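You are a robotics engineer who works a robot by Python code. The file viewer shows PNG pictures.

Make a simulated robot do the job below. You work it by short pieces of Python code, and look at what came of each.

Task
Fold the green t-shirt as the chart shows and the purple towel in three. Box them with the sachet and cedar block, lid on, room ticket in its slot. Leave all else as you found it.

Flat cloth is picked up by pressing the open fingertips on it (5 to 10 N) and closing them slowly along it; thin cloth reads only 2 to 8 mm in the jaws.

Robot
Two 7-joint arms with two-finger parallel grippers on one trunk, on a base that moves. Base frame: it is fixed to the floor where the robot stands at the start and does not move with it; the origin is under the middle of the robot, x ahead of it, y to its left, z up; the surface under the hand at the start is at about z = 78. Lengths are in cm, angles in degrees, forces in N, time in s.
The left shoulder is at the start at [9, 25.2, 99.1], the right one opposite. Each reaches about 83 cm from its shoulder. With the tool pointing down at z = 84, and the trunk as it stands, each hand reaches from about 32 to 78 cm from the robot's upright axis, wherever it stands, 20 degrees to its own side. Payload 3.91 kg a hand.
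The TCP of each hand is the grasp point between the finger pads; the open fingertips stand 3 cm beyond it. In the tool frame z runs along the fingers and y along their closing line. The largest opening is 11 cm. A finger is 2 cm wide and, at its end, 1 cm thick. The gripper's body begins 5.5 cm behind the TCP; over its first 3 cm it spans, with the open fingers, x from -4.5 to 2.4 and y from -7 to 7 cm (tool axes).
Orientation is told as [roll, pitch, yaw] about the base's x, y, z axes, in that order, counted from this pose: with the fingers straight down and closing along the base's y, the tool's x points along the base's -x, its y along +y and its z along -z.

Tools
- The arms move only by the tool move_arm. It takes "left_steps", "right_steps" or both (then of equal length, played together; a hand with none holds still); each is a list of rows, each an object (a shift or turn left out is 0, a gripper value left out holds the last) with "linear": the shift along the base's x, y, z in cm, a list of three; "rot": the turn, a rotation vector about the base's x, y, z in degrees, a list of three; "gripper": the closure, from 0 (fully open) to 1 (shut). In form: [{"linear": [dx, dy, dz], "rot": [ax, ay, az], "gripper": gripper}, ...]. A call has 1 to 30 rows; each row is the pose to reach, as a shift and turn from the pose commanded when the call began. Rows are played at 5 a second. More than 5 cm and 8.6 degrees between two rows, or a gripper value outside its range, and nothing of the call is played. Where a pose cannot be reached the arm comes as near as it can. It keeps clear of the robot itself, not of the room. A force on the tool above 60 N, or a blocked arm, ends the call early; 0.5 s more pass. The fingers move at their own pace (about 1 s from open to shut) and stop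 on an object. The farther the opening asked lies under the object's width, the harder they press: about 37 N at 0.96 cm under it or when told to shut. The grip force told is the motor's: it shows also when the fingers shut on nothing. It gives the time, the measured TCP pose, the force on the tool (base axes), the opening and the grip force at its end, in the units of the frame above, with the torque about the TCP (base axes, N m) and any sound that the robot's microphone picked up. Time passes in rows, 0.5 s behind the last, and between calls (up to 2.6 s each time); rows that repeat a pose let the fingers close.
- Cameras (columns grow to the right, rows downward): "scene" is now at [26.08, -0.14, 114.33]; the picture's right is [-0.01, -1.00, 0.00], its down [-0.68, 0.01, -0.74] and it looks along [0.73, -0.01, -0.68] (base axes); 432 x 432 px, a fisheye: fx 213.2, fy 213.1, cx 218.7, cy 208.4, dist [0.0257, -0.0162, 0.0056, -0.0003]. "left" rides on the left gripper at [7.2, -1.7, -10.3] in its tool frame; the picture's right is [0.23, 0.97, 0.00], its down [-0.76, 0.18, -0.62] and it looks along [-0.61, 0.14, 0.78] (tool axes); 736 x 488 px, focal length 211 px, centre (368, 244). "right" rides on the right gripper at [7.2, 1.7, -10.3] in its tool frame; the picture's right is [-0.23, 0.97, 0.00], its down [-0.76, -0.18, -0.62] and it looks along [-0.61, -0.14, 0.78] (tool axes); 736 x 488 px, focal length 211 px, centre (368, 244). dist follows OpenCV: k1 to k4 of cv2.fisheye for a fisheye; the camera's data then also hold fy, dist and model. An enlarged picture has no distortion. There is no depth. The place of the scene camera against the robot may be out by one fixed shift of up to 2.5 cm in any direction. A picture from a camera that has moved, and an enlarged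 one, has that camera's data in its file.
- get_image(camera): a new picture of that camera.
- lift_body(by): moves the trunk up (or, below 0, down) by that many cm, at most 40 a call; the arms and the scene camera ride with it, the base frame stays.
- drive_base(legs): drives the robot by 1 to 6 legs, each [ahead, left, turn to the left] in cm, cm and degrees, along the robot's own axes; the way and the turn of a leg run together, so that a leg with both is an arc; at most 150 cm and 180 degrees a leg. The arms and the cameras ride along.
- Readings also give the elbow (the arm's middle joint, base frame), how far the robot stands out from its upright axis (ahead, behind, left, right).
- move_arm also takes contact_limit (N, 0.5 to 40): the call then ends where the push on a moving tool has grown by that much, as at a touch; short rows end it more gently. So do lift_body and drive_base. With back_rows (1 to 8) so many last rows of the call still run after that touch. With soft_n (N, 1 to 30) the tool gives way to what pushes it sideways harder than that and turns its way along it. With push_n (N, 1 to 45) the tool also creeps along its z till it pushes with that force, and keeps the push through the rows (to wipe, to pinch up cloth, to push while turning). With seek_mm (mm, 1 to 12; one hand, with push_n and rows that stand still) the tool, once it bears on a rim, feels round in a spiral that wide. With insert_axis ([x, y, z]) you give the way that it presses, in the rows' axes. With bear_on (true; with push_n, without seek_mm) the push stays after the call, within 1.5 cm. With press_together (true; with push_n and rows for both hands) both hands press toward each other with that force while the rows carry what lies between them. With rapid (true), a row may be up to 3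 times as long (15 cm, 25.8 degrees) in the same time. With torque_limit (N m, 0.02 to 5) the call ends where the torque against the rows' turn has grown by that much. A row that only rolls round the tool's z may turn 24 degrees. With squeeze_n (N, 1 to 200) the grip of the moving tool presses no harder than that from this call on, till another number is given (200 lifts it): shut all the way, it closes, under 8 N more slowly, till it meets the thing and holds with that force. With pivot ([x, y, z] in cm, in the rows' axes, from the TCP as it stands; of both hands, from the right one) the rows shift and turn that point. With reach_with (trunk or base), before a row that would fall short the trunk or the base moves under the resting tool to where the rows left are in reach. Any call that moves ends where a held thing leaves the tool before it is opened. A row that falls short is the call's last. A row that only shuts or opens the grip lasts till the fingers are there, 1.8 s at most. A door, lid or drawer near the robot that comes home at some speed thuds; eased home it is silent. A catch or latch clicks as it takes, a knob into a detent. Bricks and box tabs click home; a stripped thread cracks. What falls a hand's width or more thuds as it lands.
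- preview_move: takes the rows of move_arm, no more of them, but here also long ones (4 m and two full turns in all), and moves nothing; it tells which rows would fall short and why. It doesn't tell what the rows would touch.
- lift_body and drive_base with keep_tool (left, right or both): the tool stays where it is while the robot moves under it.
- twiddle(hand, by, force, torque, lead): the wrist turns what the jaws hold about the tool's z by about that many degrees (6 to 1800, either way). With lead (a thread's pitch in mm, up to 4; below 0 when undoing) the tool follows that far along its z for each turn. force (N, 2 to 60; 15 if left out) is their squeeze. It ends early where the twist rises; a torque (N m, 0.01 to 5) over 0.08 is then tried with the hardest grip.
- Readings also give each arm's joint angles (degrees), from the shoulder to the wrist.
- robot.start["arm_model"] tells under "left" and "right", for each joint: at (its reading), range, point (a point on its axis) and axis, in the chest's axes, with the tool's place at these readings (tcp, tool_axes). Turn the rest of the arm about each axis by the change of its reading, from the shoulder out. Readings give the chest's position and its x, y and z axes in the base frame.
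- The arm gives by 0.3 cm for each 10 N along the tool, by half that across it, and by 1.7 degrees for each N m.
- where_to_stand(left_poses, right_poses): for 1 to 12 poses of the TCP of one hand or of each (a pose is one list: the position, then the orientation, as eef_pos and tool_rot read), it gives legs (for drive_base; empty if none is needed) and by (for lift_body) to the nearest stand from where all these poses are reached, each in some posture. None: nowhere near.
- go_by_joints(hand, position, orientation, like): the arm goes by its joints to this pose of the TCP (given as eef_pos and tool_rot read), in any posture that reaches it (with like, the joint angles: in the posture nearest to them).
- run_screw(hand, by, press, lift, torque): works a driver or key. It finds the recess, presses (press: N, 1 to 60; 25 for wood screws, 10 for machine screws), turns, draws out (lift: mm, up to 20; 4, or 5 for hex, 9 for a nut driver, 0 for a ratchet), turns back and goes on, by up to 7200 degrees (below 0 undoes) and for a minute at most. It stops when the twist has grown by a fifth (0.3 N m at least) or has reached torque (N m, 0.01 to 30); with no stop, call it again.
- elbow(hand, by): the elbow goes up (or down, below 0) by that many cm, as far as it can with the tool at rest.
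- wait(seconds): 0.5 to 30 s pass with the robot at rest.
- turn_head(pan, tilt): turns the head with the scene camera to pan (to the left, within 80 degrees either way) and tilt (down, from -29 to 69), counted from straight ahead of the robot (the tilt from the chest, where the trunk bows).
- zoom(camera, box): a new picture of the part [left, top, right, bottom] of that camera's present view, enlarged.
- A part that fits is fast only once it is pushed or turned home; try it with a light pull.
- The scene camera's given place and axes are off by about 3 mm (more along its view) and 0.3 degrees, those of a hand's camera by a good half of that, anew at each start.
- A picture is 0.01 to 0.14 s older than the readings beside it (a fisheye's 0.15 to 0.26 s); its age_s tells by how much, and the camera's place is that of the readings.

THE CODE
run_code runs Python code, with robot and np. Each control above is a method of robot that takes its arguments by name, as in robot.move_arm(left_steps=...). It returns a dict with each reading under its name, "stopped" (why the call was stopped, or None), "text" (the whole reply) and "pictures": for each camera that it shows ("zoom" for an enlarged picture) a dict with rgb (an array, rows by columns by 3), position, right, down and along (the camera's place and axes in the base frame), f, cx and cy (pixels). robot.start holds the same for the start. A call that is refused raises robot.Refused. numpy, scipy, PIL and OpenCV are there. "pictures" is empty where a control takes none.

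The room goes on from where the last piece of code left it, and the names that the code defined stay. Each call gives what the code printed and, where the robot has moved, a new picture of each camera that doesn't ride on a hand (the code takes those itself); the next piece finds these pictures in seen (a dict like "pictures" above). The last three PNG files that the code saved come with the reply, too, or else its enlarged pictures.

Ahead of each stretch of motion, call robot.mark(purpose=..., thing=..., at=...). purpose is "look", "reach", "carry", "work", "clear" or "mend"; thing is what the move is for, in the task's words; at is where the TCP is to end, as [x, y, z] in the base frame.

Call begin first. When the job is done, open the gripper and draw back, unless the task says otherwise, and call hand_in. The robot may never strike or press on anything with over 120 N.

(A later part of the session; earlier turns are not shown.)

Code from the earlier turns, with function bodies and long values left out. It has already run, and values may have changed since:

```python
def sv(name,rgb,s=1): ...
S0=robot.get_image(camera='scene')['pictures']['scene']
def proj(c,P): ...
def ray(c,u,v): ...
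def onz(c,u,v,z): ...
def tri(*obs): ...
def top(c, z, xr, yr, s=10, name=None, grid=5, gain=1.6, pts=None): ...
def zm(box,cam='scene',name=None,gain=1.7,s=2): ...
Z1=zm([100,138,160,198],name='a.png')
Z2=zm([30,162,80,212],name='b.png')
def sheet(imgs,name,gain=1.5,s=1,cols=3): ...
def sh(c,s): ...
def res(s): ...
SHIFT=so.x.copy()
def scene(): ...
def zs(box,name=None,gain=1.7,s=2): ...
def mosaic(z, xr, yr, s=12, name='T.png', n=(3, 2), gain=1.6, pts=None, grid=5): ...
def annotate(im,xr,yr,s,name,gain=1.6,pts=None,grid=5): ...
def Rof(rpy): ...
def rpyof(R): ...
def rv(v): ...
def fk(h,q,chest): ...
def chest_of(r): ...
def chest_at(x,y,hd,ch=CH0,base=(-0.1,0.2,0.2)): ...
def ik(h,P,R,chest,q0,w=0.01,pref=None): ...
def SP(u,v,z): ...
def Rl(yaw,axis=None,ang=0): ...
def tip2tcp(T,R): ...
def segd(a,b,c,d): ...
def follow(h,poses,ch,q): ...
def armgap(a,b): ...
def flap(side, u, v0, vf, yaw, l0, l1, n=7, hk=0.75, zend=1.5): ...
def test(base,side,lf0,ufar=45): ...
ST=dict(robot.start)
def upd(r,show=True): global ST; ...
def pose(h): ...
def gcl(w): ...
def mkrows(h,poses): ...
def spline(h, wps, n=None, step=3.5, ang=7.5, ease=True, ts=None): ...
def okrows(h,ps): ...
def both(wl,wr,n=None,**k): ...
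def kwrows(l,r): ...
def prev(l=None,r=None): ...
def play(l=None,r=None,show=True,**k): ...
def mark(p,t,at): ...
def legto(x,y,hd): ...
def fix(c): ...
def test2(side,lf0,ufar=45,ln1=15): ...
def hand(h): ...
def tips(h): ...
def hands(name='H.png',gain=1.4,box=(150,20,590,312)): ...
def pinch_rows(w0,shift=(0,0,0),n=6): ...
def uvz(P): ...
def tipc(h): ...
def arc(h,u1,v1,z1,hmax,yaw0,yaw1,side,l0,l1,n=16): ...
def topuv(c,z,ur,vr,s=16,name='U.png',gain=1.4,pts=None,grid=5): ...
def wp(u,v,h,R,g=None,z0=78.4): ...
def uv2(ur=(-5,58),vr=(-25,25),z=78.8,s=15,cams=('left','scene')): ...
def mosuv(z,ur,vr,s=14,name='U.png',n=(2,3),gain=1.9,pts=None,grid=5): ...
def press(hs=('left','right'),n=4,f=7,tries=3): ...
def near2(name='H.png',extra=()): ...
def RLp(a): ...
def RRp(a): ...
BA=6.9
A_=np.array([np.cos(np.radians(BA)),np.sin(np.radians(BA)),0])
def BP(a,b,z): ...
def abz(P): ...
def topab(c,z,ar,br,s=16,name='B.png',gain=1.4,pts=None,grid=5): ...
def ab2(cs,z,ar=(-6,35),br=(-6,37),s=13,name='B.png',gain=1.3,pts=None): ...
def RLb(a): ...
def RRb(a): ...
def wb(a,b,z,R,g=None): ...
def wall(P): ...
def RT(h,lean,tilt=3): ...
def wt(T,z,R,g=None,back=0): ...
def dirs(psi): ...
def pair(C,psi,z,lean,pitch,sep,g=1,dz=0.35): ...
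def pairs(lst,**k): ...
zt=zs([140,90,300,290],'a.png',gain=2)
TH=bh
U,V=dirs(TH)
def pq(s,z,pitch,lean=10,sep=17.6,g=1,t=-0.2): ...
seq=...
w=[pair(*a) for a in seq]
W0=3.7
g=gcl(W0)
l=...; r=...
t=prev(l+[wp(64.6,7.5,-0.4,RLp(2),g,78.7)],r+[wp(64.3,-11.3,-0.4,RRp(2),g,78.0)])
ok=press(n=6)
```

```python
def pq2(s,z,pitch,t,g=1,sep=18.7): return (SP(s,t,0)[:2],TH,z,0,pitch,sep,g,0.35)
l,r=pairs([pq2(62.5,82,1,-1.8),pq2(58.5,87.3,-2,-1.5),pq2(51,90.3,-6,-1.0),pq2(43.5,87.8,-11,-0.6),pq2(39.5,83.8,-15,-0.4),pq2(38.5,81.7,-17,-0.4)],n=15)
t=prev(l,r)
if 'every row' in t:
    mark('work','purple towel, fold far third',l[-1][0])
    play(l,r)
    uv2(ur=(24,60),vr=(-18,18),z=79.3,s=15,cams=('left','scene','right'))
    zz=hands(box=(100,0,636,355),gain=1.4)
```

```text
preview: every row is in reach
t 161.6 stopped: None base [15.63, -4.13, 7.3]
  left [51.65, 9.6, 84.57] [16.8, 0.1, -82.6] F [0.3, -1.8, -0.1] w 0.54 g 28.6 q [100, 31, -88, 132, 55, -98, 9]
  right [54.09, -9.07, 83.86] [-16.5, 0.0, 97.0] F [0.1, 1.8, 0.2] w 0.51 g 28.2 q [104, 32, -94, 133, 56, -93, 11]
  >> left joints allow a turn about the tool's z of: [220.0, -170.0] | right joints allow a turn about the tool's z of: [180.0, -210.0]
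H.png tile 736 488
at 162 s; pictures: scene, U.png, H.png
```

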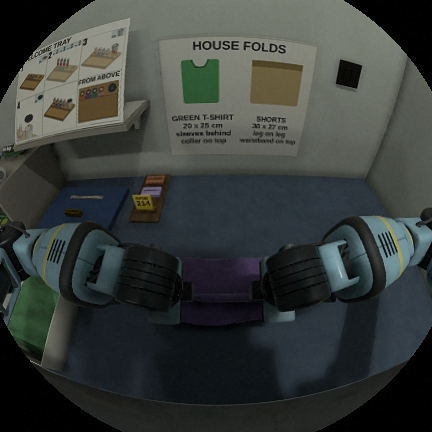

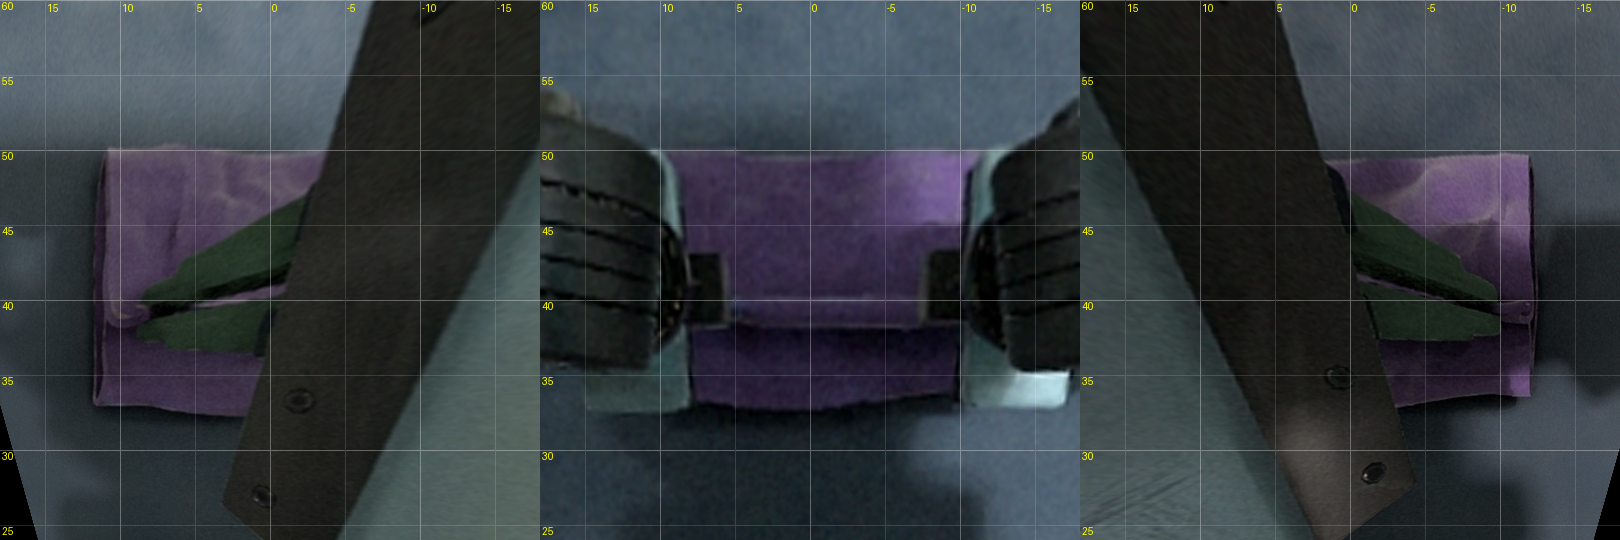

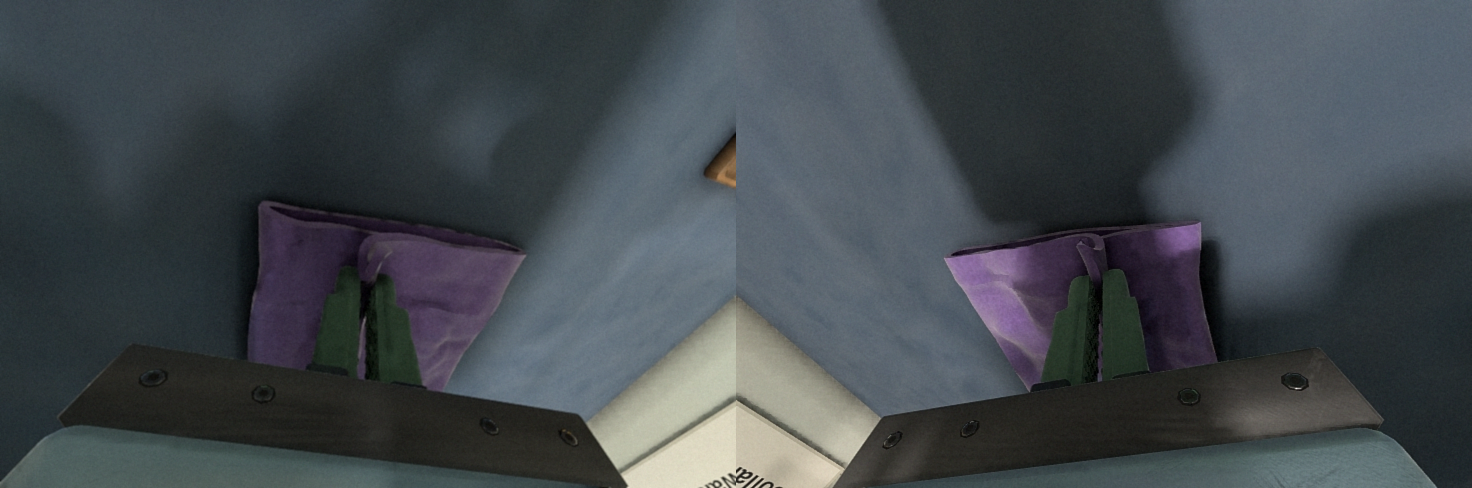

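```python
g=gcl(4)
seq=[pq2(37.8,81.2,-19,-0.4,1,18.4),pq2(37.4,80.8,-20,-0.4,1,18.2),pq2(37.3,80.7,-20,-0.4,gcl(2),18.2),pq2(37.0,80.8,-20,-0.4,gcl(3.5),18.2),pq2(36.6,81.4,-19,-0.4,g,18.2),
     pq2(36.2,84,-14,-0.4,g,18.2),pq2(37.5,86.8,-8,-0.4,g,18.2),pq2(40.5,88.5,-3,-0.4,g,18.2),pq2(44,88.8,1,-0.4,gcl(4.6),18.2),pq2(46.5,88.5,3,-0.4,gcl(5),18.2)]
w=[pair(*a) for a in seq]; l=[x[0] for x in w]; r=[x[1] for x in w]
print(okrows('left',l),okrows('right',r))
t=prev(l,r)
if 'every row' in t:
    mark('work','purple towel, lay the third down and let go',l[1][0])
    play(l,r)
    mosuv(79.3,(24,58),(-20,20),20,n=(2,2))
    zz=hands(box=(100,0,636,355),gain=1.4)
```

```text
True True
preview: every row is in reach
t 164.1 stopped: None base [15.63, -4.13, 7.3]
  left [60.81, 10.47, 91.87] [-3.2, 0.0, -82.8] F [-0.3, 0.2, -0.1] w 5.05 g 0.0 q [110, 26, -79, 103, 86, -100, -14]
  right [63.12, -7.67, 91.1] [3.1, 0.2, 97.5] F [0.0, 0.3, 0.1] w 5.02 g 0.1 q [111, 28, -81, 104, 87, -97, -15]
  >> left joints allow a turn about the tool's z of: [150.0, -180.0] | right joints allow a turn about the tool's z of: [190.0, -150.0]
H.png tile 736 488
at 164 s; pictures: scene, U.png, H.png
```

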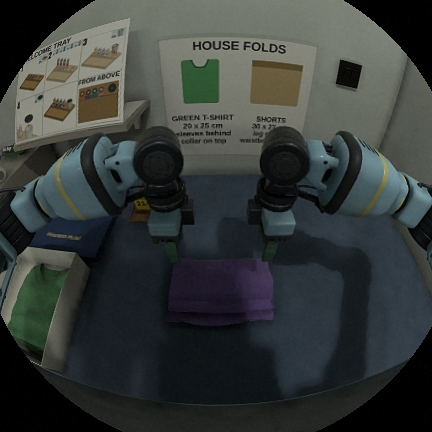

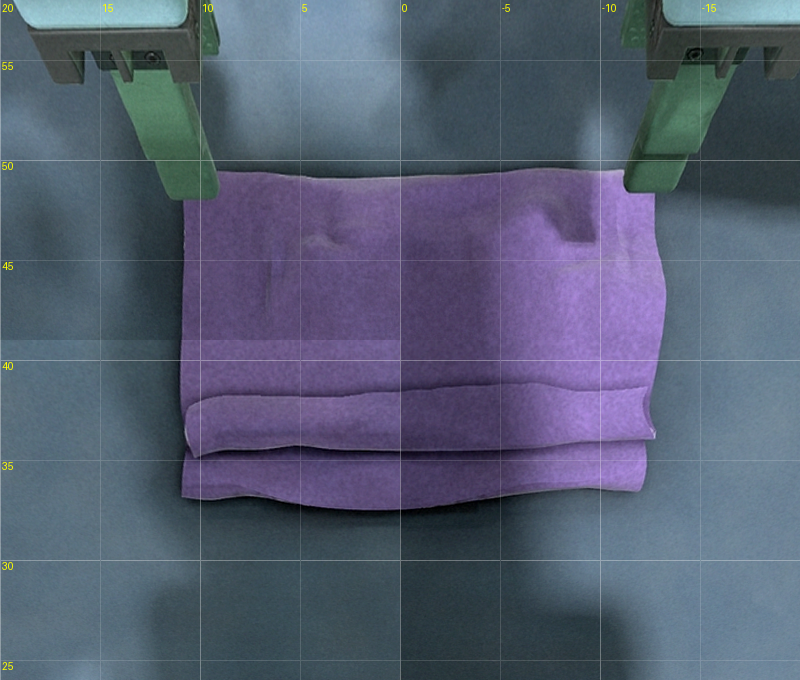

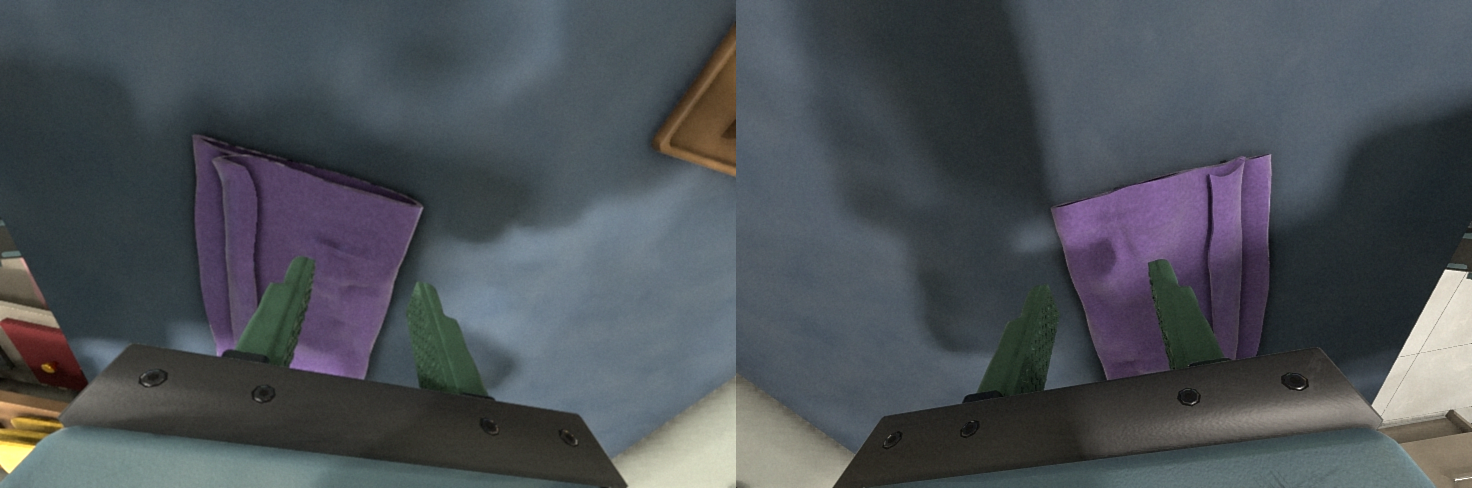

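```python
Wb=6.5; g=gcl(Wb); PB=11
def far_tip(h,s,t,z):   # pose that puts the far finger's pad edge at (s,t,z)
    R=RLp(PB) if h=='left' else RRp(PB); y=R[:,1]*np.sign(R[:,1]@U)
    return (tip2tcp(SP(s,t,z)-y*Wb/2,R),R,g)
l,r=both([far_tip('left',41.5,6.8,84),far_tip('left',39.6,6.0,80.4)],[far_tip('right',42,-8,83.5),far_tip('right',40.1,-7.3,79.9)],n=8)
t=prev(l,r)
if 'every row' in t:
    mark('mend','purple towel, curled edge',l[-1][0])
    play(l,r,show=False)
    ok=press(n=5,f=3)
    near2();
```

```text
preview: every row is in reach
press [1.3 0.6] [array([33.22,  5.94, 80.96]), array([39.55,  5.94, 79.76]), array([40.01, -7.35, 79.43]), array([33.69, -7.36, 80.64])]
press [1.7 1.4] [array([33.13,  5.96, 80.93]), array([39.47,  5.96, 79.75]), array([39.96, -7.35, 79.23]), array([33.64, -7.36, 80.44])]
press [2.3 1.7] [array([33.1 ,  5.96, 80.86]), array([39.47,  5.96, 79.67]), array([39.95, -7.32, 79.18]), array([33.63, -7.33, 80.37])]
H.png tile 736 488
at 169 s; pictures: scene, H.png
```

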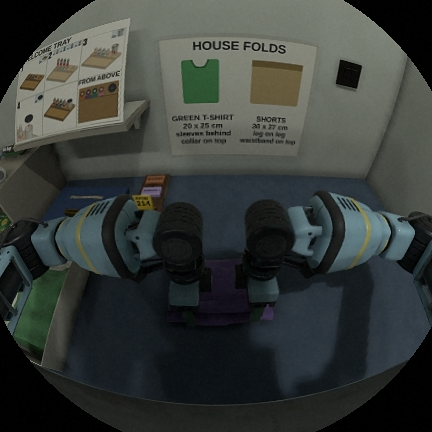

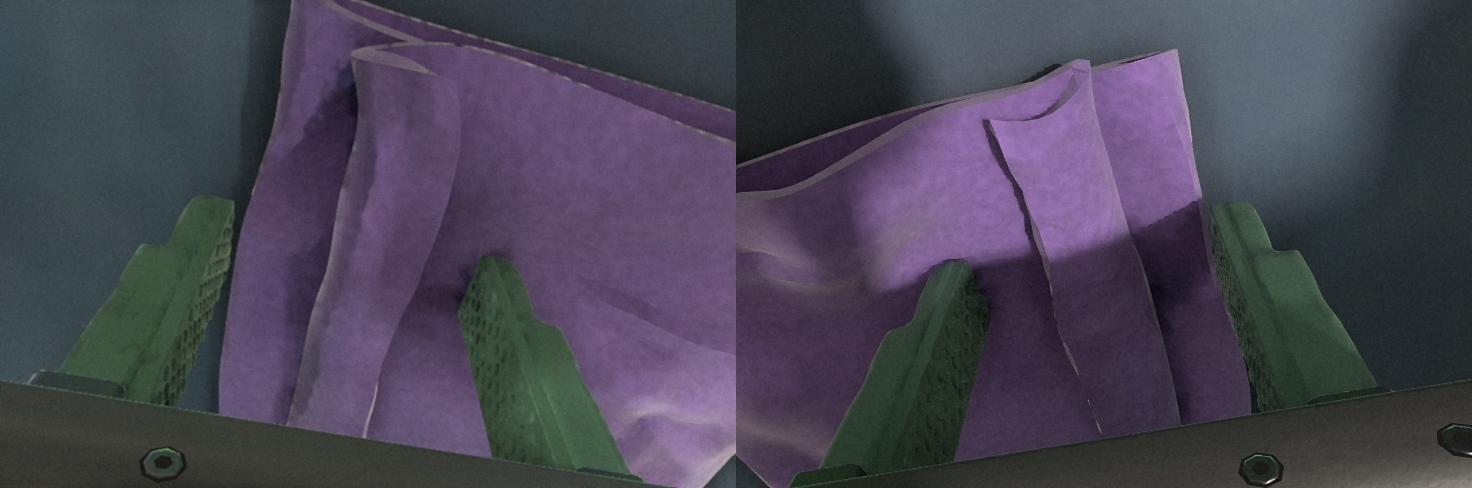

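```python
sl=[(39.3,0.3),(38.2,0.3),(36.8,0.4),(35.3,0.6),(33.8,0.7),(32.4,0.7),(31.2,1.0),(30.6,2.5),(31.5,5.5),(34,8.5),(37,10)]
l=[far_tip('left',s,6.0,79.67+h) for s,h in sl]; r=[far_tip('right',s+0.4,-7.3,79.2+h) for s,h in sl]
t=prev(l,r)
if 'every row' in t:
    mark('mend','purple towel, curled edge',l[6][0])
    play(l,r)
    mosuv(79.3,(24,58),(-20,20),20,n=(2,2))
    zz=hands(box=(100,0,636,355),gain=1.4)
```

```text
preview: every row is in reach
t 171.8 stopped: None base [15.63, -4.13, 7.3]
  left [49.02, 6.2, 93.18] [-11.1, 0.0, -82.8] F [-0.2, 0.5, -0.2] w 6.45 g 0.0 q [110, 25, -80, 120, 98, -99, 7]
  right [51.09, -6.99, 92.79] [11.3, -0.3, 96.9] F [0.1, 0.0, 0.2] w 6.43 g 0.1 q [109, 28, -78, 122, 97, -99, 5]
  >> left joints allow a turn about the tool's z of: [180.0, -170.0] | right joints allow a turn about the tool's z of: [170.0, -170.0]
H.png tile 736 488
at 172 s; pictures: scene, U.png, H.png
```

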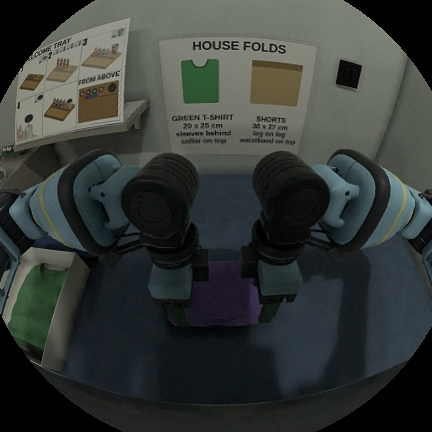

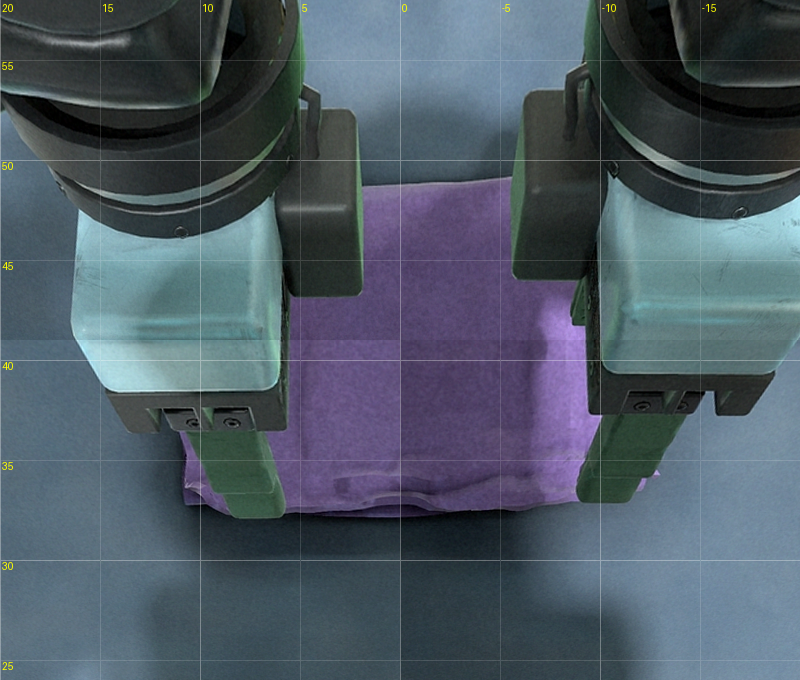

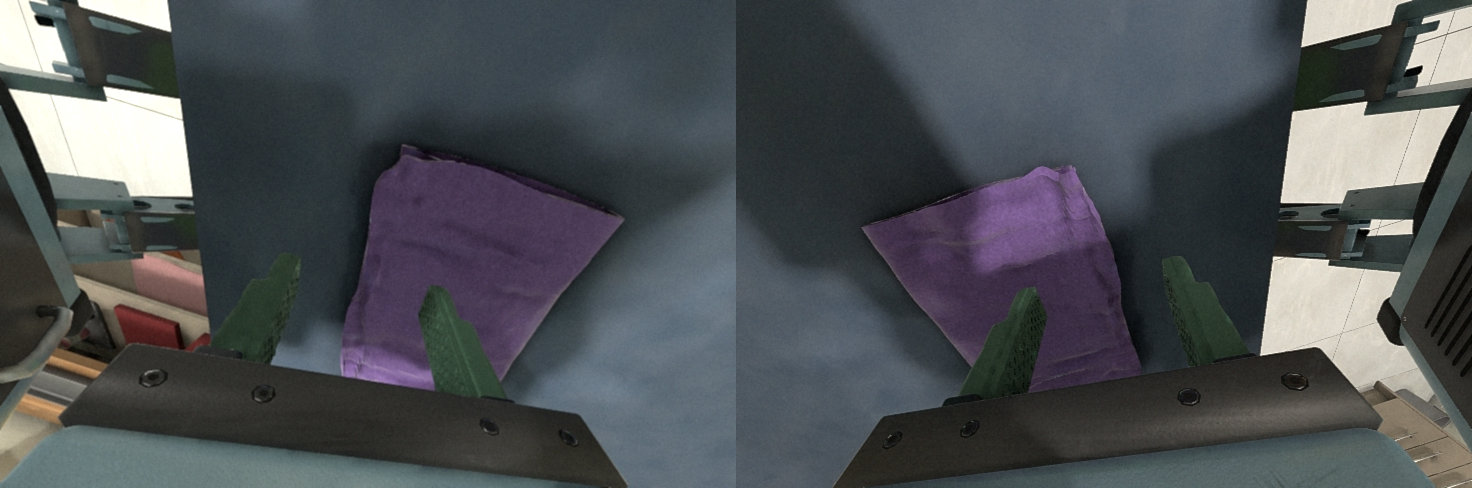

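```python
Za=zs([122,168,182,228],'a.png',gain=2.0); Zb=zs([85,85,165,165],'b.png',gain=1.8)
sv('c.png',np.clip(Z2['rgb']*0,0,255)) if False else None
sv('c.png',np.clip(S0['rgb'][50:130,80:160]*1.8,0,255),10)
```

```text
at 172 s; pictures: a.png, b.png, c.png
```

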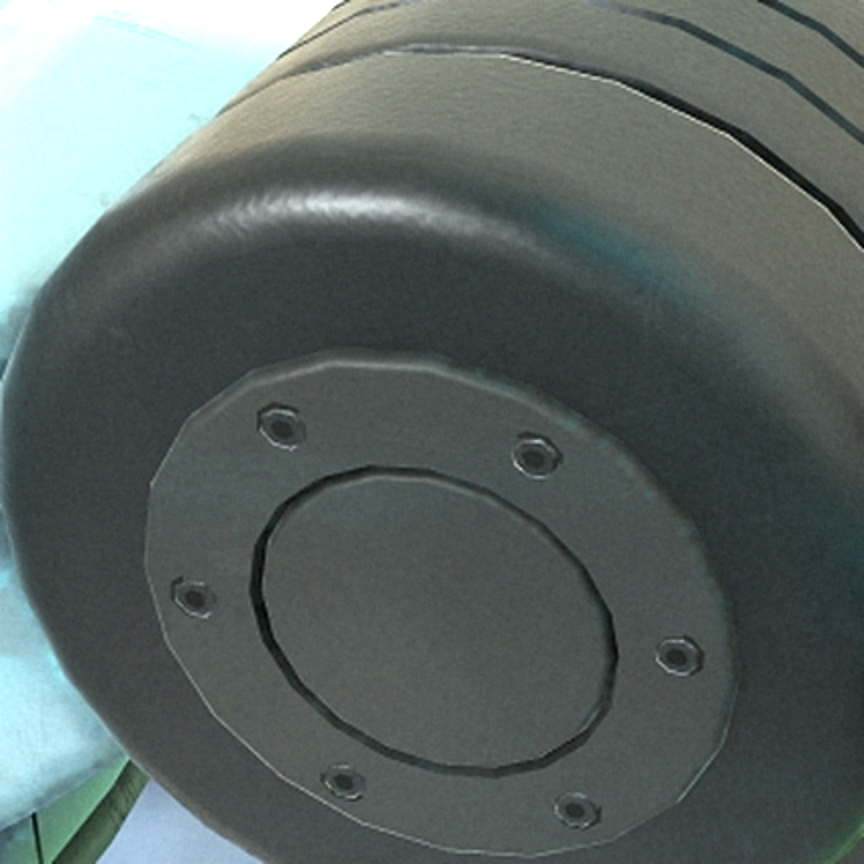

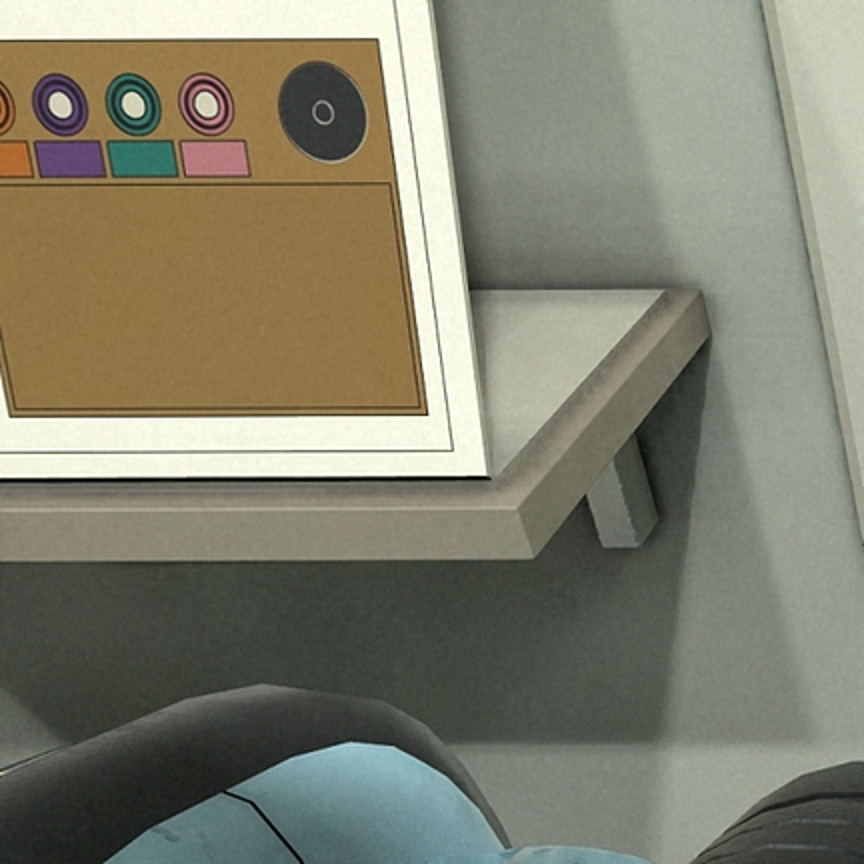

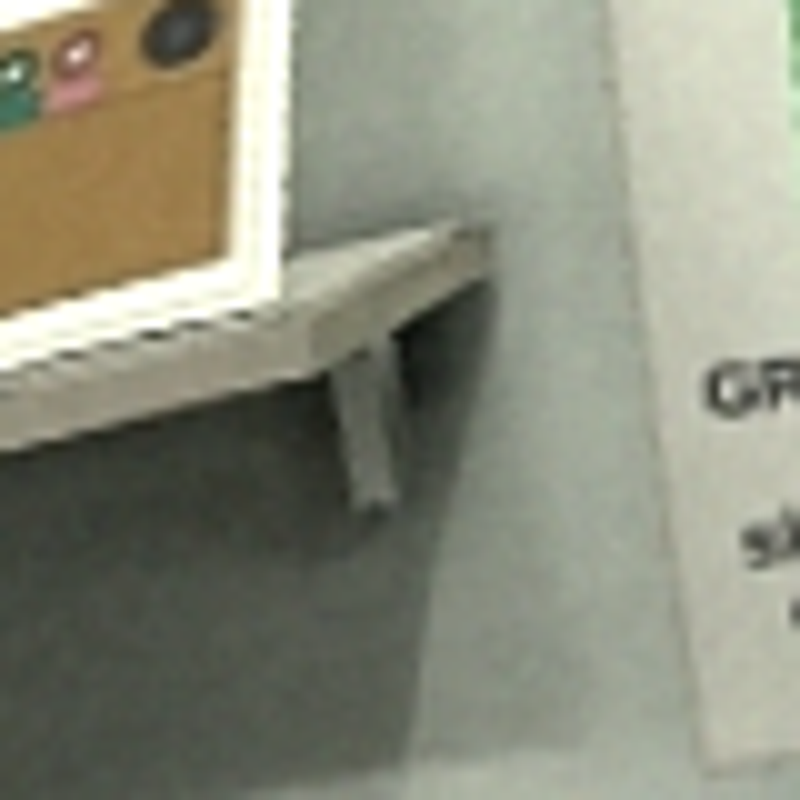

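```python
S0f=sh(S0,SHIFT); Z1f=sh(Z1,SHIFT); Z2f=sh(Z2,SHIFT)
for nm,ob in dict(frontbot=[(Zb,533/2,557/2),(S0f,80+31.0,50+37.3)],fronttop=[(Zb,519/2,508/2),(S0f,80+30.3,50+31.5)],back=[(Zb,700/2,290/2),(S0f,80+48.8,50+22.2)],brk=[(Zb,622/2,547/2),(S0f,80+37.3,50+50.8)]).items():
    P,e=tri(*ob); print(nm,P.round(1),np.round(e,2))
# tray things (first picture), with the view from the box stand
print('cedar top',[onz(Z1f,u/2,v/2,80.1).round(1) for u,v in((405,281),(646,266),(657,208),(432,221))],'foot',[onz(Z1f,u/2,v/2,78.2).round(1) for u,v in((409,308),(652,302))])
print('sachet top',[onz(Z1f,u/2,v/2,80.0).round(1) for u,v in((612,375),(628,310))],'foot',[onz(Z1f,u/2,v/2,78.2).round(1) for u,v in((620,414),)])
print('tray',[onz(Z1f,u/2,v/2,78.8).round(1) for u,v in((213,648),(632,617),(712,201),(402,220))])
sv('a.png',np.clip(zt['rgb'][210:310,60:160]*2.0,0,255),8)
```

```text
frontbot [ 79.9  26.2 105.7] [0.1 0.1]
fronttop [ 79.6  25.9 107.4] [0.12 0.12]
back [101.1  29.  107.3] [0.09 0.09]
brk [98.5 34.  97.9] [0.08 0.08]
cedar top [array([90.5, 31.5, 80.1]), array([91.3, 24.7, 80.1]), array([95.1, 25.3, 80.1]), array([94.3, 31.9, 80.1])] foot [array([92.5, 32.6, 78.2]), array([92.8, 25.3, 78.2])]
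sachet top [array([85.1, 24. , 80. ]), array([88.8, 24.6, 80. ])] foot [array([86.1, 24.5, 78.2])]
tray [array([74.1, 31.1, 78.8]), array([75.2, 21.2, 78.8]), array([98.3, 24.7, 78.8]), array([97.1, 34.2, 78.8])]
at 172 s; pictures: a.png
```

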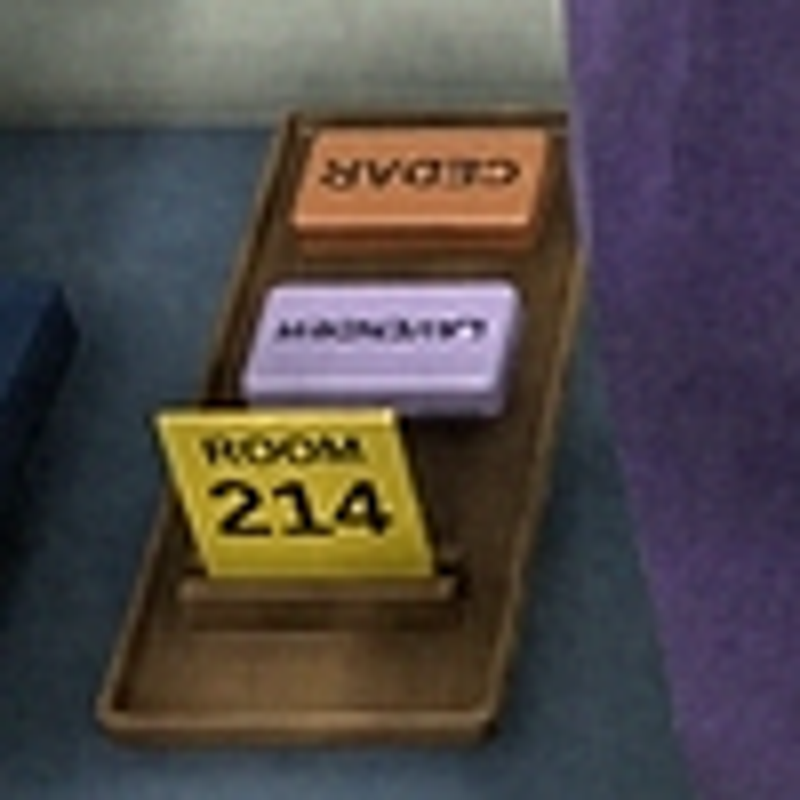

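```python
CH1=chest_of(ST); BS1=tuple(ST['robot x, y, heading'])
YA=7.3; YU,YV=dirs(YA)
Rs=rv(YU*25)@Rof([0,0,YA-90])            # sachet: wrist to the right
Rcd=rv(YV*-40)@Rof([0,0,YA+180])          # cedar: wrist toward me, camera on top
print(Rs[:,2].round(2),Rs[:,0].round(2),Rcd[:,2].round(2),Rcd[:,0].round(2))
Rsp=rv(A_*25)@Rof([0,0,BA-90]); Rcp=rv(A_*40)@Rof([0,0,BA-90])
tg=dict(sach=([86.8,27.6,78.7],Rs),sachP=(BP(9,27,79),Rsp),ced=([93.5,28.5,79],Rcd),cedP=(BP(19.5,26,79),Rcp))
for base in((21.5,-1,5),(22,0,10),(21,-3,0),(20,2,0)):
    ch=chest_at(*base,ch=CH1,base=BS1); print(base)
    q=ST['left_joint angles']
    for k,(T,R) in tg.items():
        q,e,ea,pts=ik('left',tip2tcp(T,R),R,ch,[110,20,-85,80,85,-90,-20]); print('  ',k,q.round(),round(e,1),round(ea,1),'elbow',pts[3].round(),'wrist',pts[5].round())
```

```text
[-0.05  0.42 -0.91] [-0.12  0.9   0.42] [ 0.64  0.08 -0.77] [0.76 0.1  0.64]
(21.5, -1, 5)
   sach [110.   1. -99.  25.  73. -89. -61.] 0.0 0.0 elbow [ 59.  25. 105.] wrist [88. 18. 99.]
   sachP [  87.  122. -100.  135.   47.  -64.  -56.] 0.0 0.0 elbow [ 10.  53. 118.] wrist [34. 51. 99.]
   ced [ 117.   28. -115.   70.   56.  -42. -111.] 0.0 0.0 elbow [ 55.  41. 108.] wrist [79. 27. 96.]
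   cedP [ 92.  98. -98. 129.  39. -89. -44.] 0.0 0.0 elbow [ 21.  58. 111.] wrist [45. 47. 96.]
(22, 0, 10)
   sach [108. -11. -90.  11.  62. -87. -68.] 0.7 1.9 elbow [ 57.  22. 105.] wrist [87. 19. 99.]
   sachP [ 90. 114. -98. 136.  48. -70. -56.] 0.0 0.0 elbow [  9.  55. 116.] wrist [34. 51. 99.]
   ced [ 115.   19. -113.   64.   58.  -41. -115.] 0.0 0.0 elbow [ 54.  40. 108.] wrist [79. 27. 96.]
   cedP [ 96.  90. -99. 129.  39. -93. -44.] 0.0 0.0 elbow [ 21.  59. 110.] wrist [45. 47. 96.]
(21, -3, 0)
   sach [111.  16. -99.  42.  73. -91. -54.] 0.0 0.0 elbow [ 60.  29. 106.] wrist [88. 18. 99.]
   sachP [  85.  128. -103.  131.   48.  -56.  -58.] 0.0 0.0 elbow [ 12.  50. 121.] wrist [34. 51. 99.]
   ced [ 117.   38. -115.   75.   53.  -41. -110.] 0.0 0.0 elbow [ 55.  41. 109.] wrist [79. 27. 96.]
   cedP [ 88. 106. -98. 128.  39. -82. -44.] 0.0 0.0 elbow [ 22.  55. 114.] wrist [45. 47. 96.]
(20, 2, 0)
   sach [110.   6. -99.  30.  73. -91. -56.] 0.0 0.0 elbow [ 59.  28. 105.] wrist [88. 18. 99.]
   sachP [  85.  126. -103.  140.   44.  -63.  -49.] 0.0 0.0 elbow [ 12.  56. 120.] wrist [34. 51. 99.]
   ced [ 117.   32. -115.   73.   53.  -44. -106.] 0.0 0.0 elbow [ 56.  42. 109.] wrist [79. 27. 96.]
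   cedP [ 90. 101. -98. 133.  39. -90. -37.] 0.0 0.0 elbow [ 23.  61. 112.] wrist [45. 47. 96.]
at 172 s; pictures: none, as the robot has not moved
```

```python
mark('reach','sachet',[86.8,26.4,81.4])
upd(robot.drive_base(legs=[legto(21.2,-1.5,3)]),show=False); print(ST['robot x, y, heading'],pose('left')[0])
g=gcl(5.8)
def wT(T,R,g=None,back=0): return (tip2tcp(np.array(T,float),R)-back*R[:,2],R,g)
Ts=np.array([86.8,27.6,78.8])
l=spline('left',[wT([72,14,90],rv(YU*12)@Rof([0,0,YA-90]),g),wT([84,20,88],rv(YU*23)@Rof([0,0,YA-90]),g),wT(Ts,Rs,g,5.5)])
t=prev(l+[wT(Ts,Rs,g,2),wT(Ts,Rs,g,-0.5)])
if 'every row' in t:
    play(l)
    Lc=hand('left'); Lz=zm([200,60,540,286],'left','a.png',gain=1.6,s=1.7); LS1=Lz
    top(Lc,80.1,(72,102),(18,42),30,'T1.png',gain=1.5,grid=1)
```

```text
[20.82, -1.3, 3.0] [55.36  6.37 93.12]
preview: every row is in reach
t 175.9 stopped: None base [20.82, -1.32, 3.0]
  left [87.13, 23.44, 86.74] [0.4, 25.0, -82.8] F [-0.1, 0.1, -0.5] w 5.78 g 0.0 q [114, 6, -97, 36, 73, -96, -56]
  right [56.27, -7.23, 92.79] [11.1, -0.4, 92.6] F [0.1, 0.4, 0.1] w 6.43 g 0.0 q [108, 28, -78, 122, 97, -99, 5]
  >> left joints allow a turn about the tool's z of: [110.0, -230.0] | the left forearm leant on something, up to 17 N
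at 176 s; pictures: scene, a.png, T1.png
```

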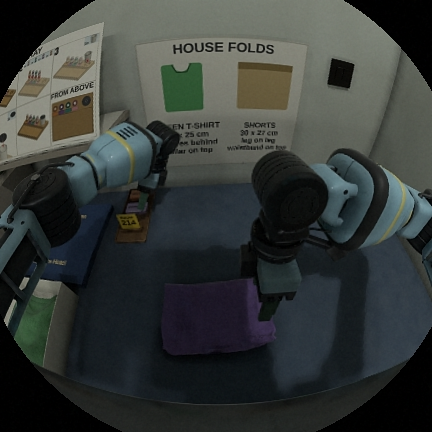

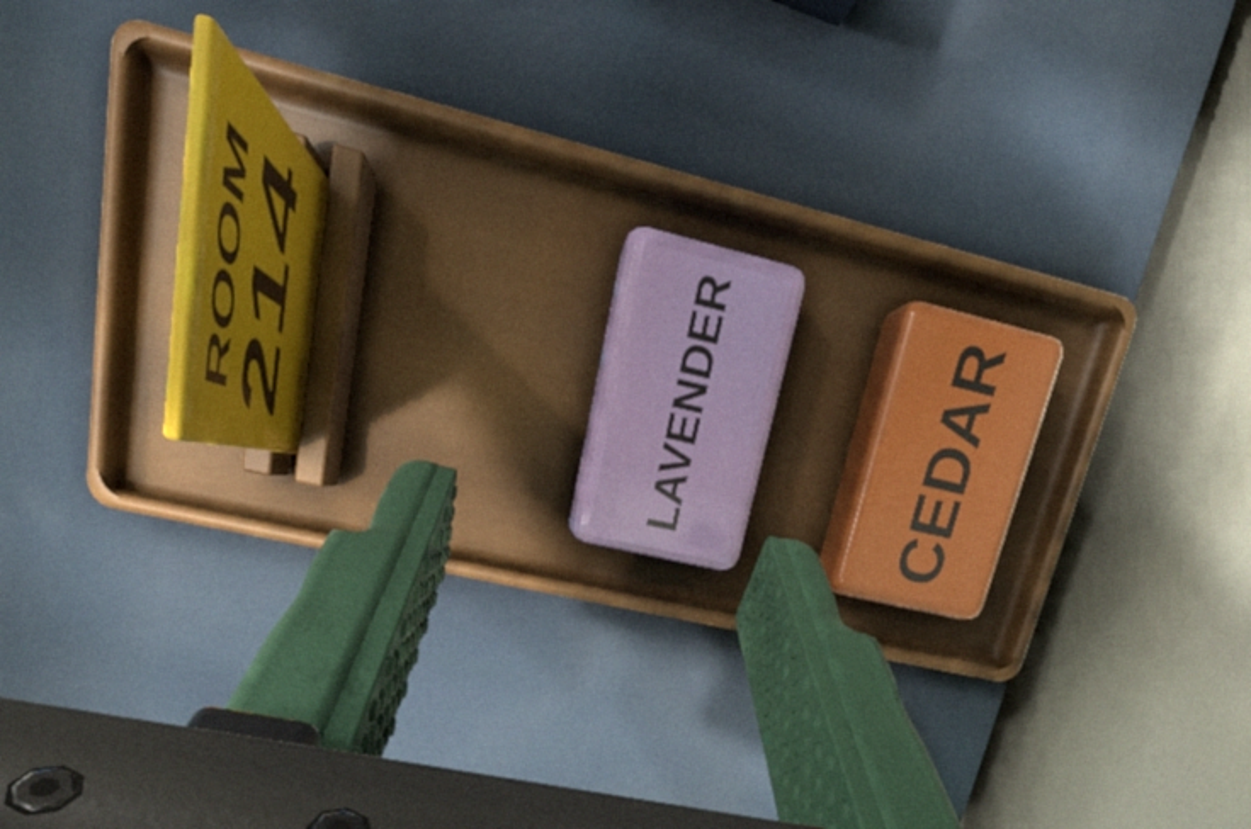

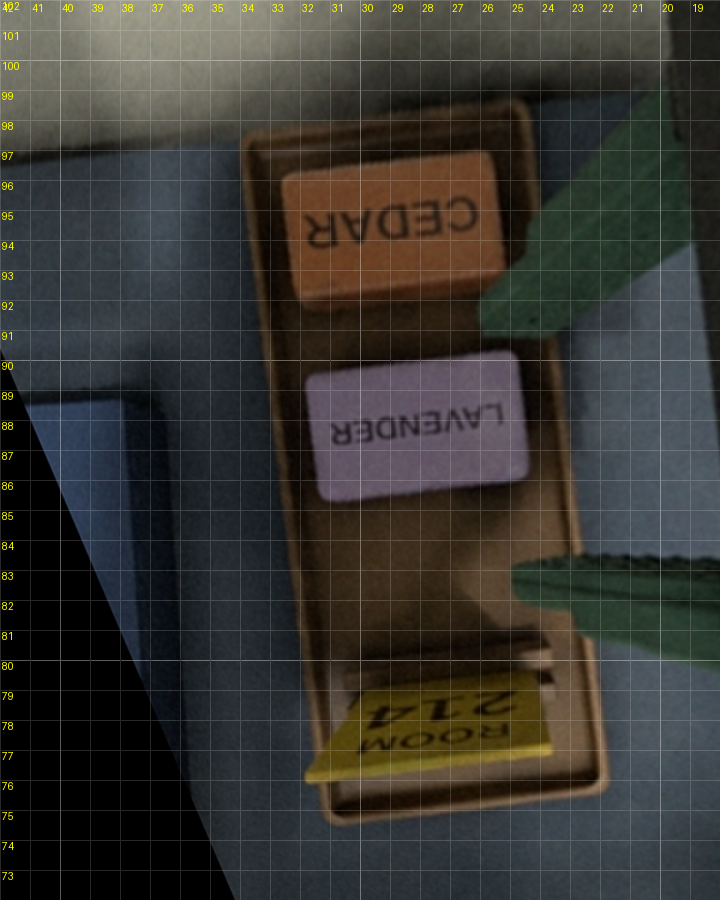

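```python
def shelfd(P):
    d=np.asarray(P)-np.array([79.75,26.05,106.55]); a=d@YU; b=d@YV
    return float(np.linalg.norm([max(-a,0),max(-b,0),max(abs(d[2])-0.85,0)]))
def fore(pts): return min(shelfd(pts[3]+(pts[5]-pts[3])*k) for k in np.linspace(0,1,25))
ch=chest_of(ST); q=np.array(ST['left_joint angles']); print('now',round(fore(fk('left',q,ch)[2]),1),ST['left_elbow'])
for p in l[::-1][:6]:
    q,e,ea,pts=ik('left',p[0],p[1],ch,q); print(' path',p[0].round(1),round(fore(pts),1))
Ts=np.array([87.8,28.0,79.0])
for lean in(25,35,42):
    R=rv(YU*lean)@Rof([0,0,YA-90]); o=[]
    for back in(5,3,1.5,0):
        q,e,ea,pts=ik('left',wT(Ts,R,None,back)[0],R,ch,ST['left_joint angles']); o.append((round(fore(pts),1),round(e,1)))
    print(lean,o,q.round())
k=1.7
for nm,ob in dict(cedFL=[(Lz,1058/k,340/k),(Z1f,432/2,221/2)],cedFR=[(Lz,980/k,612/k),(Z1f,655/2,209/2)],cedNL=[(Lz,912/k,305/k),(Z1f,406/2,279/2)],sachFR=[(Lz,735/k,565/k),(Z1f,626/2,311/2)],
   tickL=[(Lz,205/k,17/k),(Z1f,245/2,325/2)],tickR=[(Lz,172/k,436/k),(Z1f,491/2,309/2)],trayFL=[(Lz,1130/k,303/k),(Z1f,404/2,220/2)],trayNR=[(Lz,92/k,492/k),(Z1f,630/2,618/2)]).items():
    P,e=tri(*ob); print(nm,P.round(2),np.round(e,2))
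zs([0,20,140,160],'b.png');
```

```text
now 6.9 [59.6, 26.69, 108.01]
 path [87.3 24.  86.5] 6.6
 path [86.5 22.1 88.3] 7.5
 path [85.3 20.2 89.9] 8.6
 path [83.7 18.4 91. ] 9.6
 path [81.  16.9 91.8] 10.5
 path [77.4 15.4 92.5] 12.0
25 [(6.9, 0.0), (6.7, 0.0), (6.9, 0.0), (7.3, 0.0)] [109.   2. -98.  20.  72. -88. -65.]
35 [(11.8, 0.5), (11.3, 0.5), (11.1, 0.5), (11.0, 0.5)] [107.  -5. -95.  11.  59. -90. -66.]
42 [(14.1, 1.1), (13.5, 1.0), (13.2, 1.0), (13.1, 1.0)] [106.  -7. -98.  11.  56. -91. -64.]
cedFL [96.6  32.99 79.02] [0. 0.]
cedFR [97.58 26.11 78.99] [0.2 0.2]
cedNL [92.54 32.39 79.12] [0.03 0.03]
sachFR [90.52 25.13 79.14] [0.17 0.17]
tickL [78.54 29.92 85.11] [0.18 0.18]
tickR [79.2  24.06 85.09] [0.03 0.03]
trayFL [98.64 34.86 78.07] [0.01 0.01]
trayNR [75.16 21.44 78.76] [0.21 0.21]
at 176 s; pictures: b.png
```

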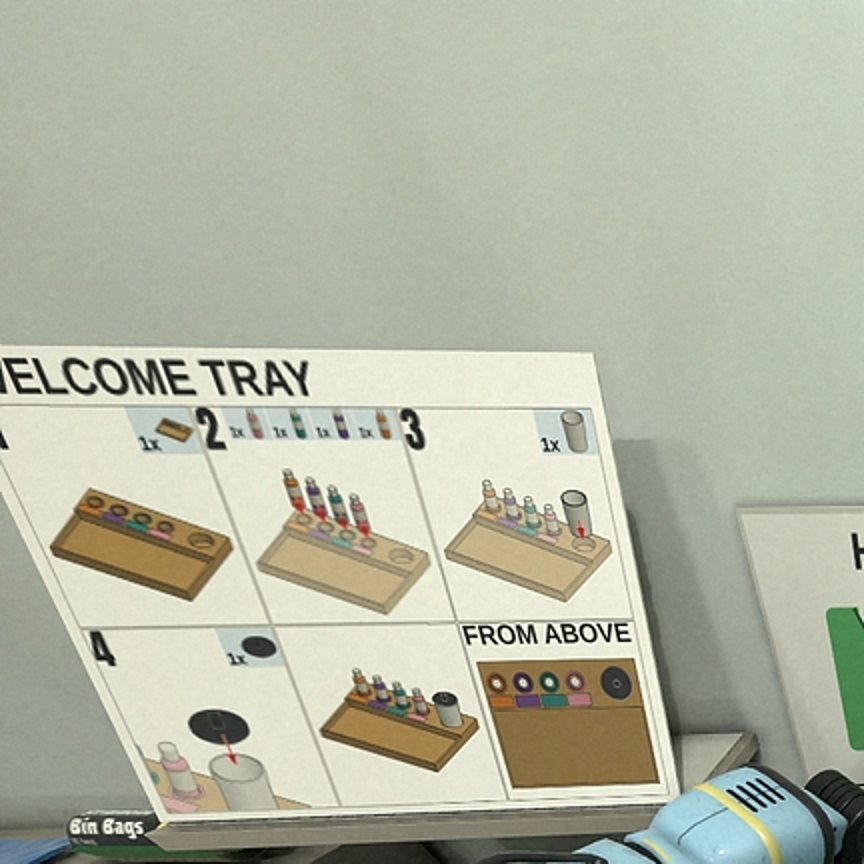

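```python
Rs=rv(YV*-3)@rv(YU*33)@Rof([0,0,YA-90]); g=gcl(5.6); Ts=np.array([87.75,28.4,79.9])
l=spline('left',[wT(Ts,Rs,g,4.6),wT(Ts,Rs,g,2.2)],n=6)
q=ST['left_joint angles']
for p in l+[wT(Ts,Rs,g,0)]:
    q,e,ea,pts=ik('left',p[0],p[1],ch,q); print(round(fore(pts),1),round(e,1),end='; ')
t=prev(l+[wT(Ts,Rs,g,-0.6)])
if 'every row' in t:
    mark('reach','sachet',tip2tcp(Ts,Rs))
    play(l)
    Lc=hand('left'); Lz=zm([200,60,540,286],'left','a.png',gain=1.6,s=1.7)
    top(Lc,80.3,(80,100),(20,36),36,'T1.png',gain=1.5,grid=1,pts=tips('left')); print([p.round(2) for p in tips('left')])
```

```text
7.5 0.0; 8.1 0.0; 8.8 0.0; 8.9 0.0; 8.7 0.0; 8.6 0.0; 8.7 0.0; preview: every row is in reach
t 177.5 stopped: None base [20.84, -1.29, 3.0]
  left [87.93, 26.18, 84.06] [3.2, 32.8, -80.8] F [0.0, -0.2, -0.5] w 5.78 g 0.1 q [111, 2, -101, 27, 67, -93, -58]
  right [56.45, -7.0, 92.74] [11.2, -0.3, 92.7] F [0.2, 0.0, 0.1] w 6.43 g 0.0 q [108, 28, -78, 122, 97, -99, 5]
  >> left joints allow a turn about the tool's z of: [110.0, -230.0] | the left forearm leant on something, up to 18 N
[array([84.97, 27.43, 81.41]), array([90.7 , 28.18, 81.68])]
at 178 s; pictures: scene, a.png, T1.png
```

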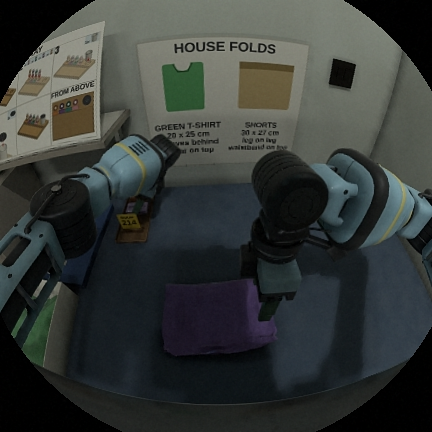

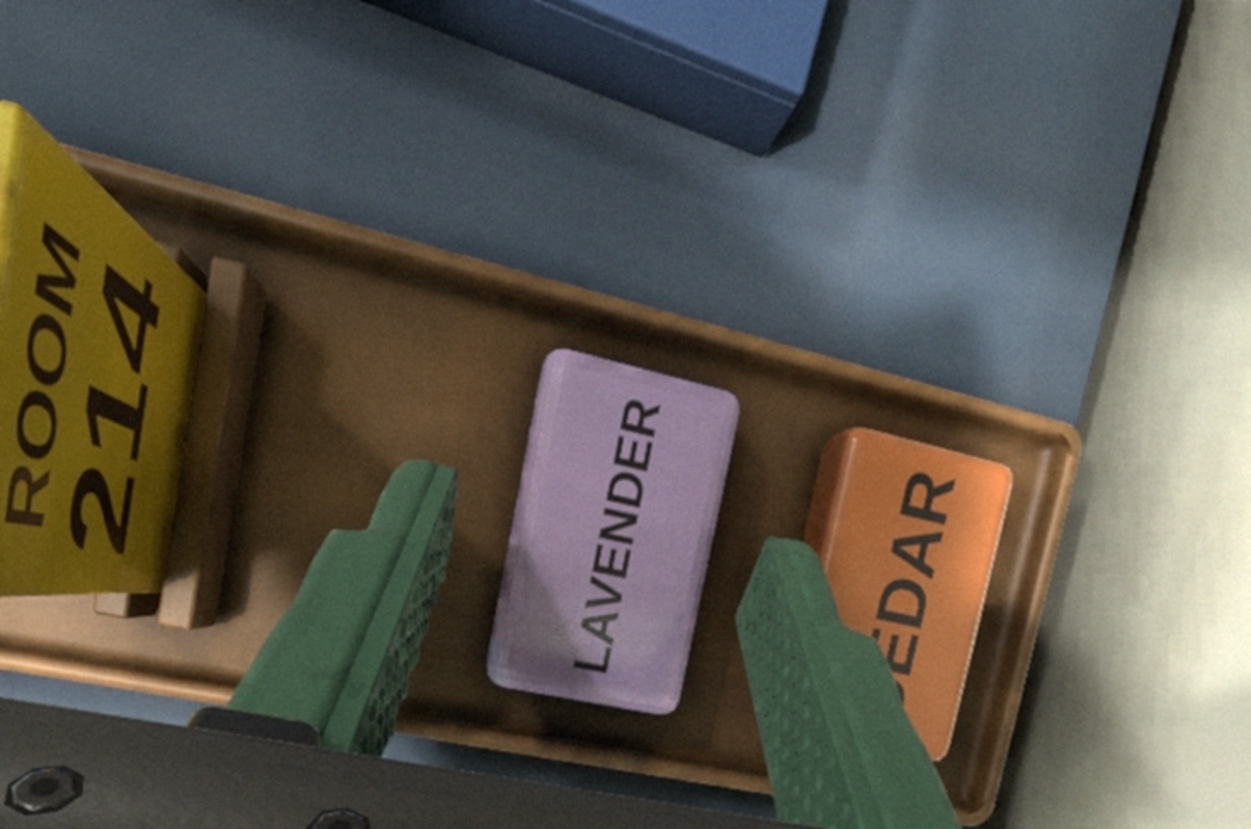

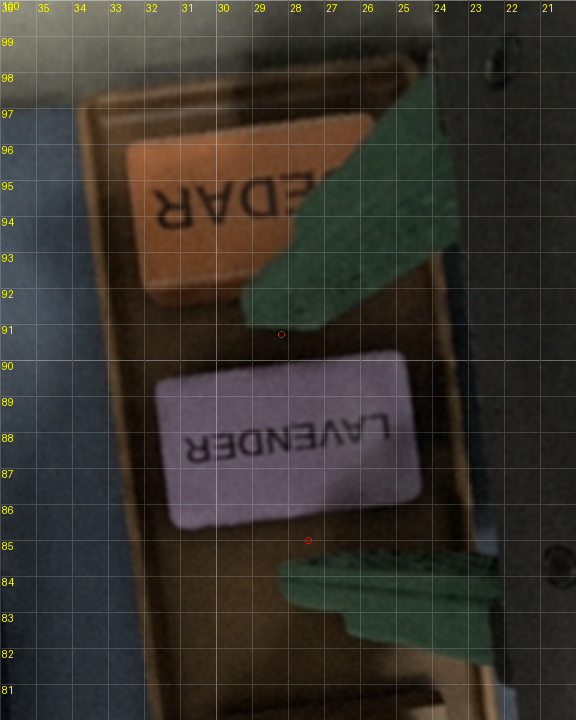

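```python
R=pose('left')[1]; T0=tipc('left'); print(T0.round(2), round(fore(fk('left',ST['left_joint angles'],chest_of(ST))[2]),1))
T1=np.array([87.8,28.2,79.35])
l=[wT(T0+(T1-T0)*k,R) for k in(0.35,0.65,0.85,1.0)]
r_=play(l,contact_limit=3); print(tipc('left').round(2))
up=0.2 if r_['stopped'] else 0.0
mark('reach','sachet',pose('left')[0])
r_=upd(robot.move_arm(left_steps=[{'linear':[0,0,up]},{'linear':[0,0,up],'gripper':1},{'linear':[0,0,up],'gripper':1}],squeeze_n=8))
Lz=zm([200,60,540,286],'left','a.png',gain=1.6,s=1.5)
```

```text
[87.84 27.81 81.54] 8.1
t 179.2 stopped: stopped in row 4 (left hand): the force on the tool changed by as much as was asked; the commanded pose now lies on the row's line, as far along as the tool got base [20.84, -1.29, 3.0]
  left [87.89, 26.52, 82.19] [3.1, 32.8, -80.8] F [-0.2, 0.3, -0.4] w 5.78 g 0.1 q [109, 1, -101, 23, 66, -91, -59]
  right [56.45, -7.0, 92.73] [11.2, -0.3, 92.7] F [0.1, 0.0, 0.2] w 6.43 g 0.0 q [108, 28, -78, 122, 97, -99, 5]
  >> left joints allow a turn about the tool's z of: [110.0, -240.0] | stopped in row 4 (left hand): the force on the tool changed by as much as was asked; the commanded pose now lies on the row's line, as far along as the tool got
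[87.79 28.15 79.67]
t 182.9 stopped: None base [20.84, -1.29, 3.0]
  left [87.9, 26.47, 82.32] [3.2, 32.7, -80.8] F [0.0, 0.2, -0.4] w 1.7 g 5.3 q [109, 1, -101, 24, 66, -91, -59]
  right [56.46, -7.0, 92.73] [11.2, -0.3, 92.7] F [0.1, 0.1, 0.1] w 6.43 g 0.0 q [108, 28, -78, 122, 97, -99, 5]
  >> left joints allow a turn about the tool's z of: [110.0, -230.0]
at 183 s; pictures: scene, a.png
```

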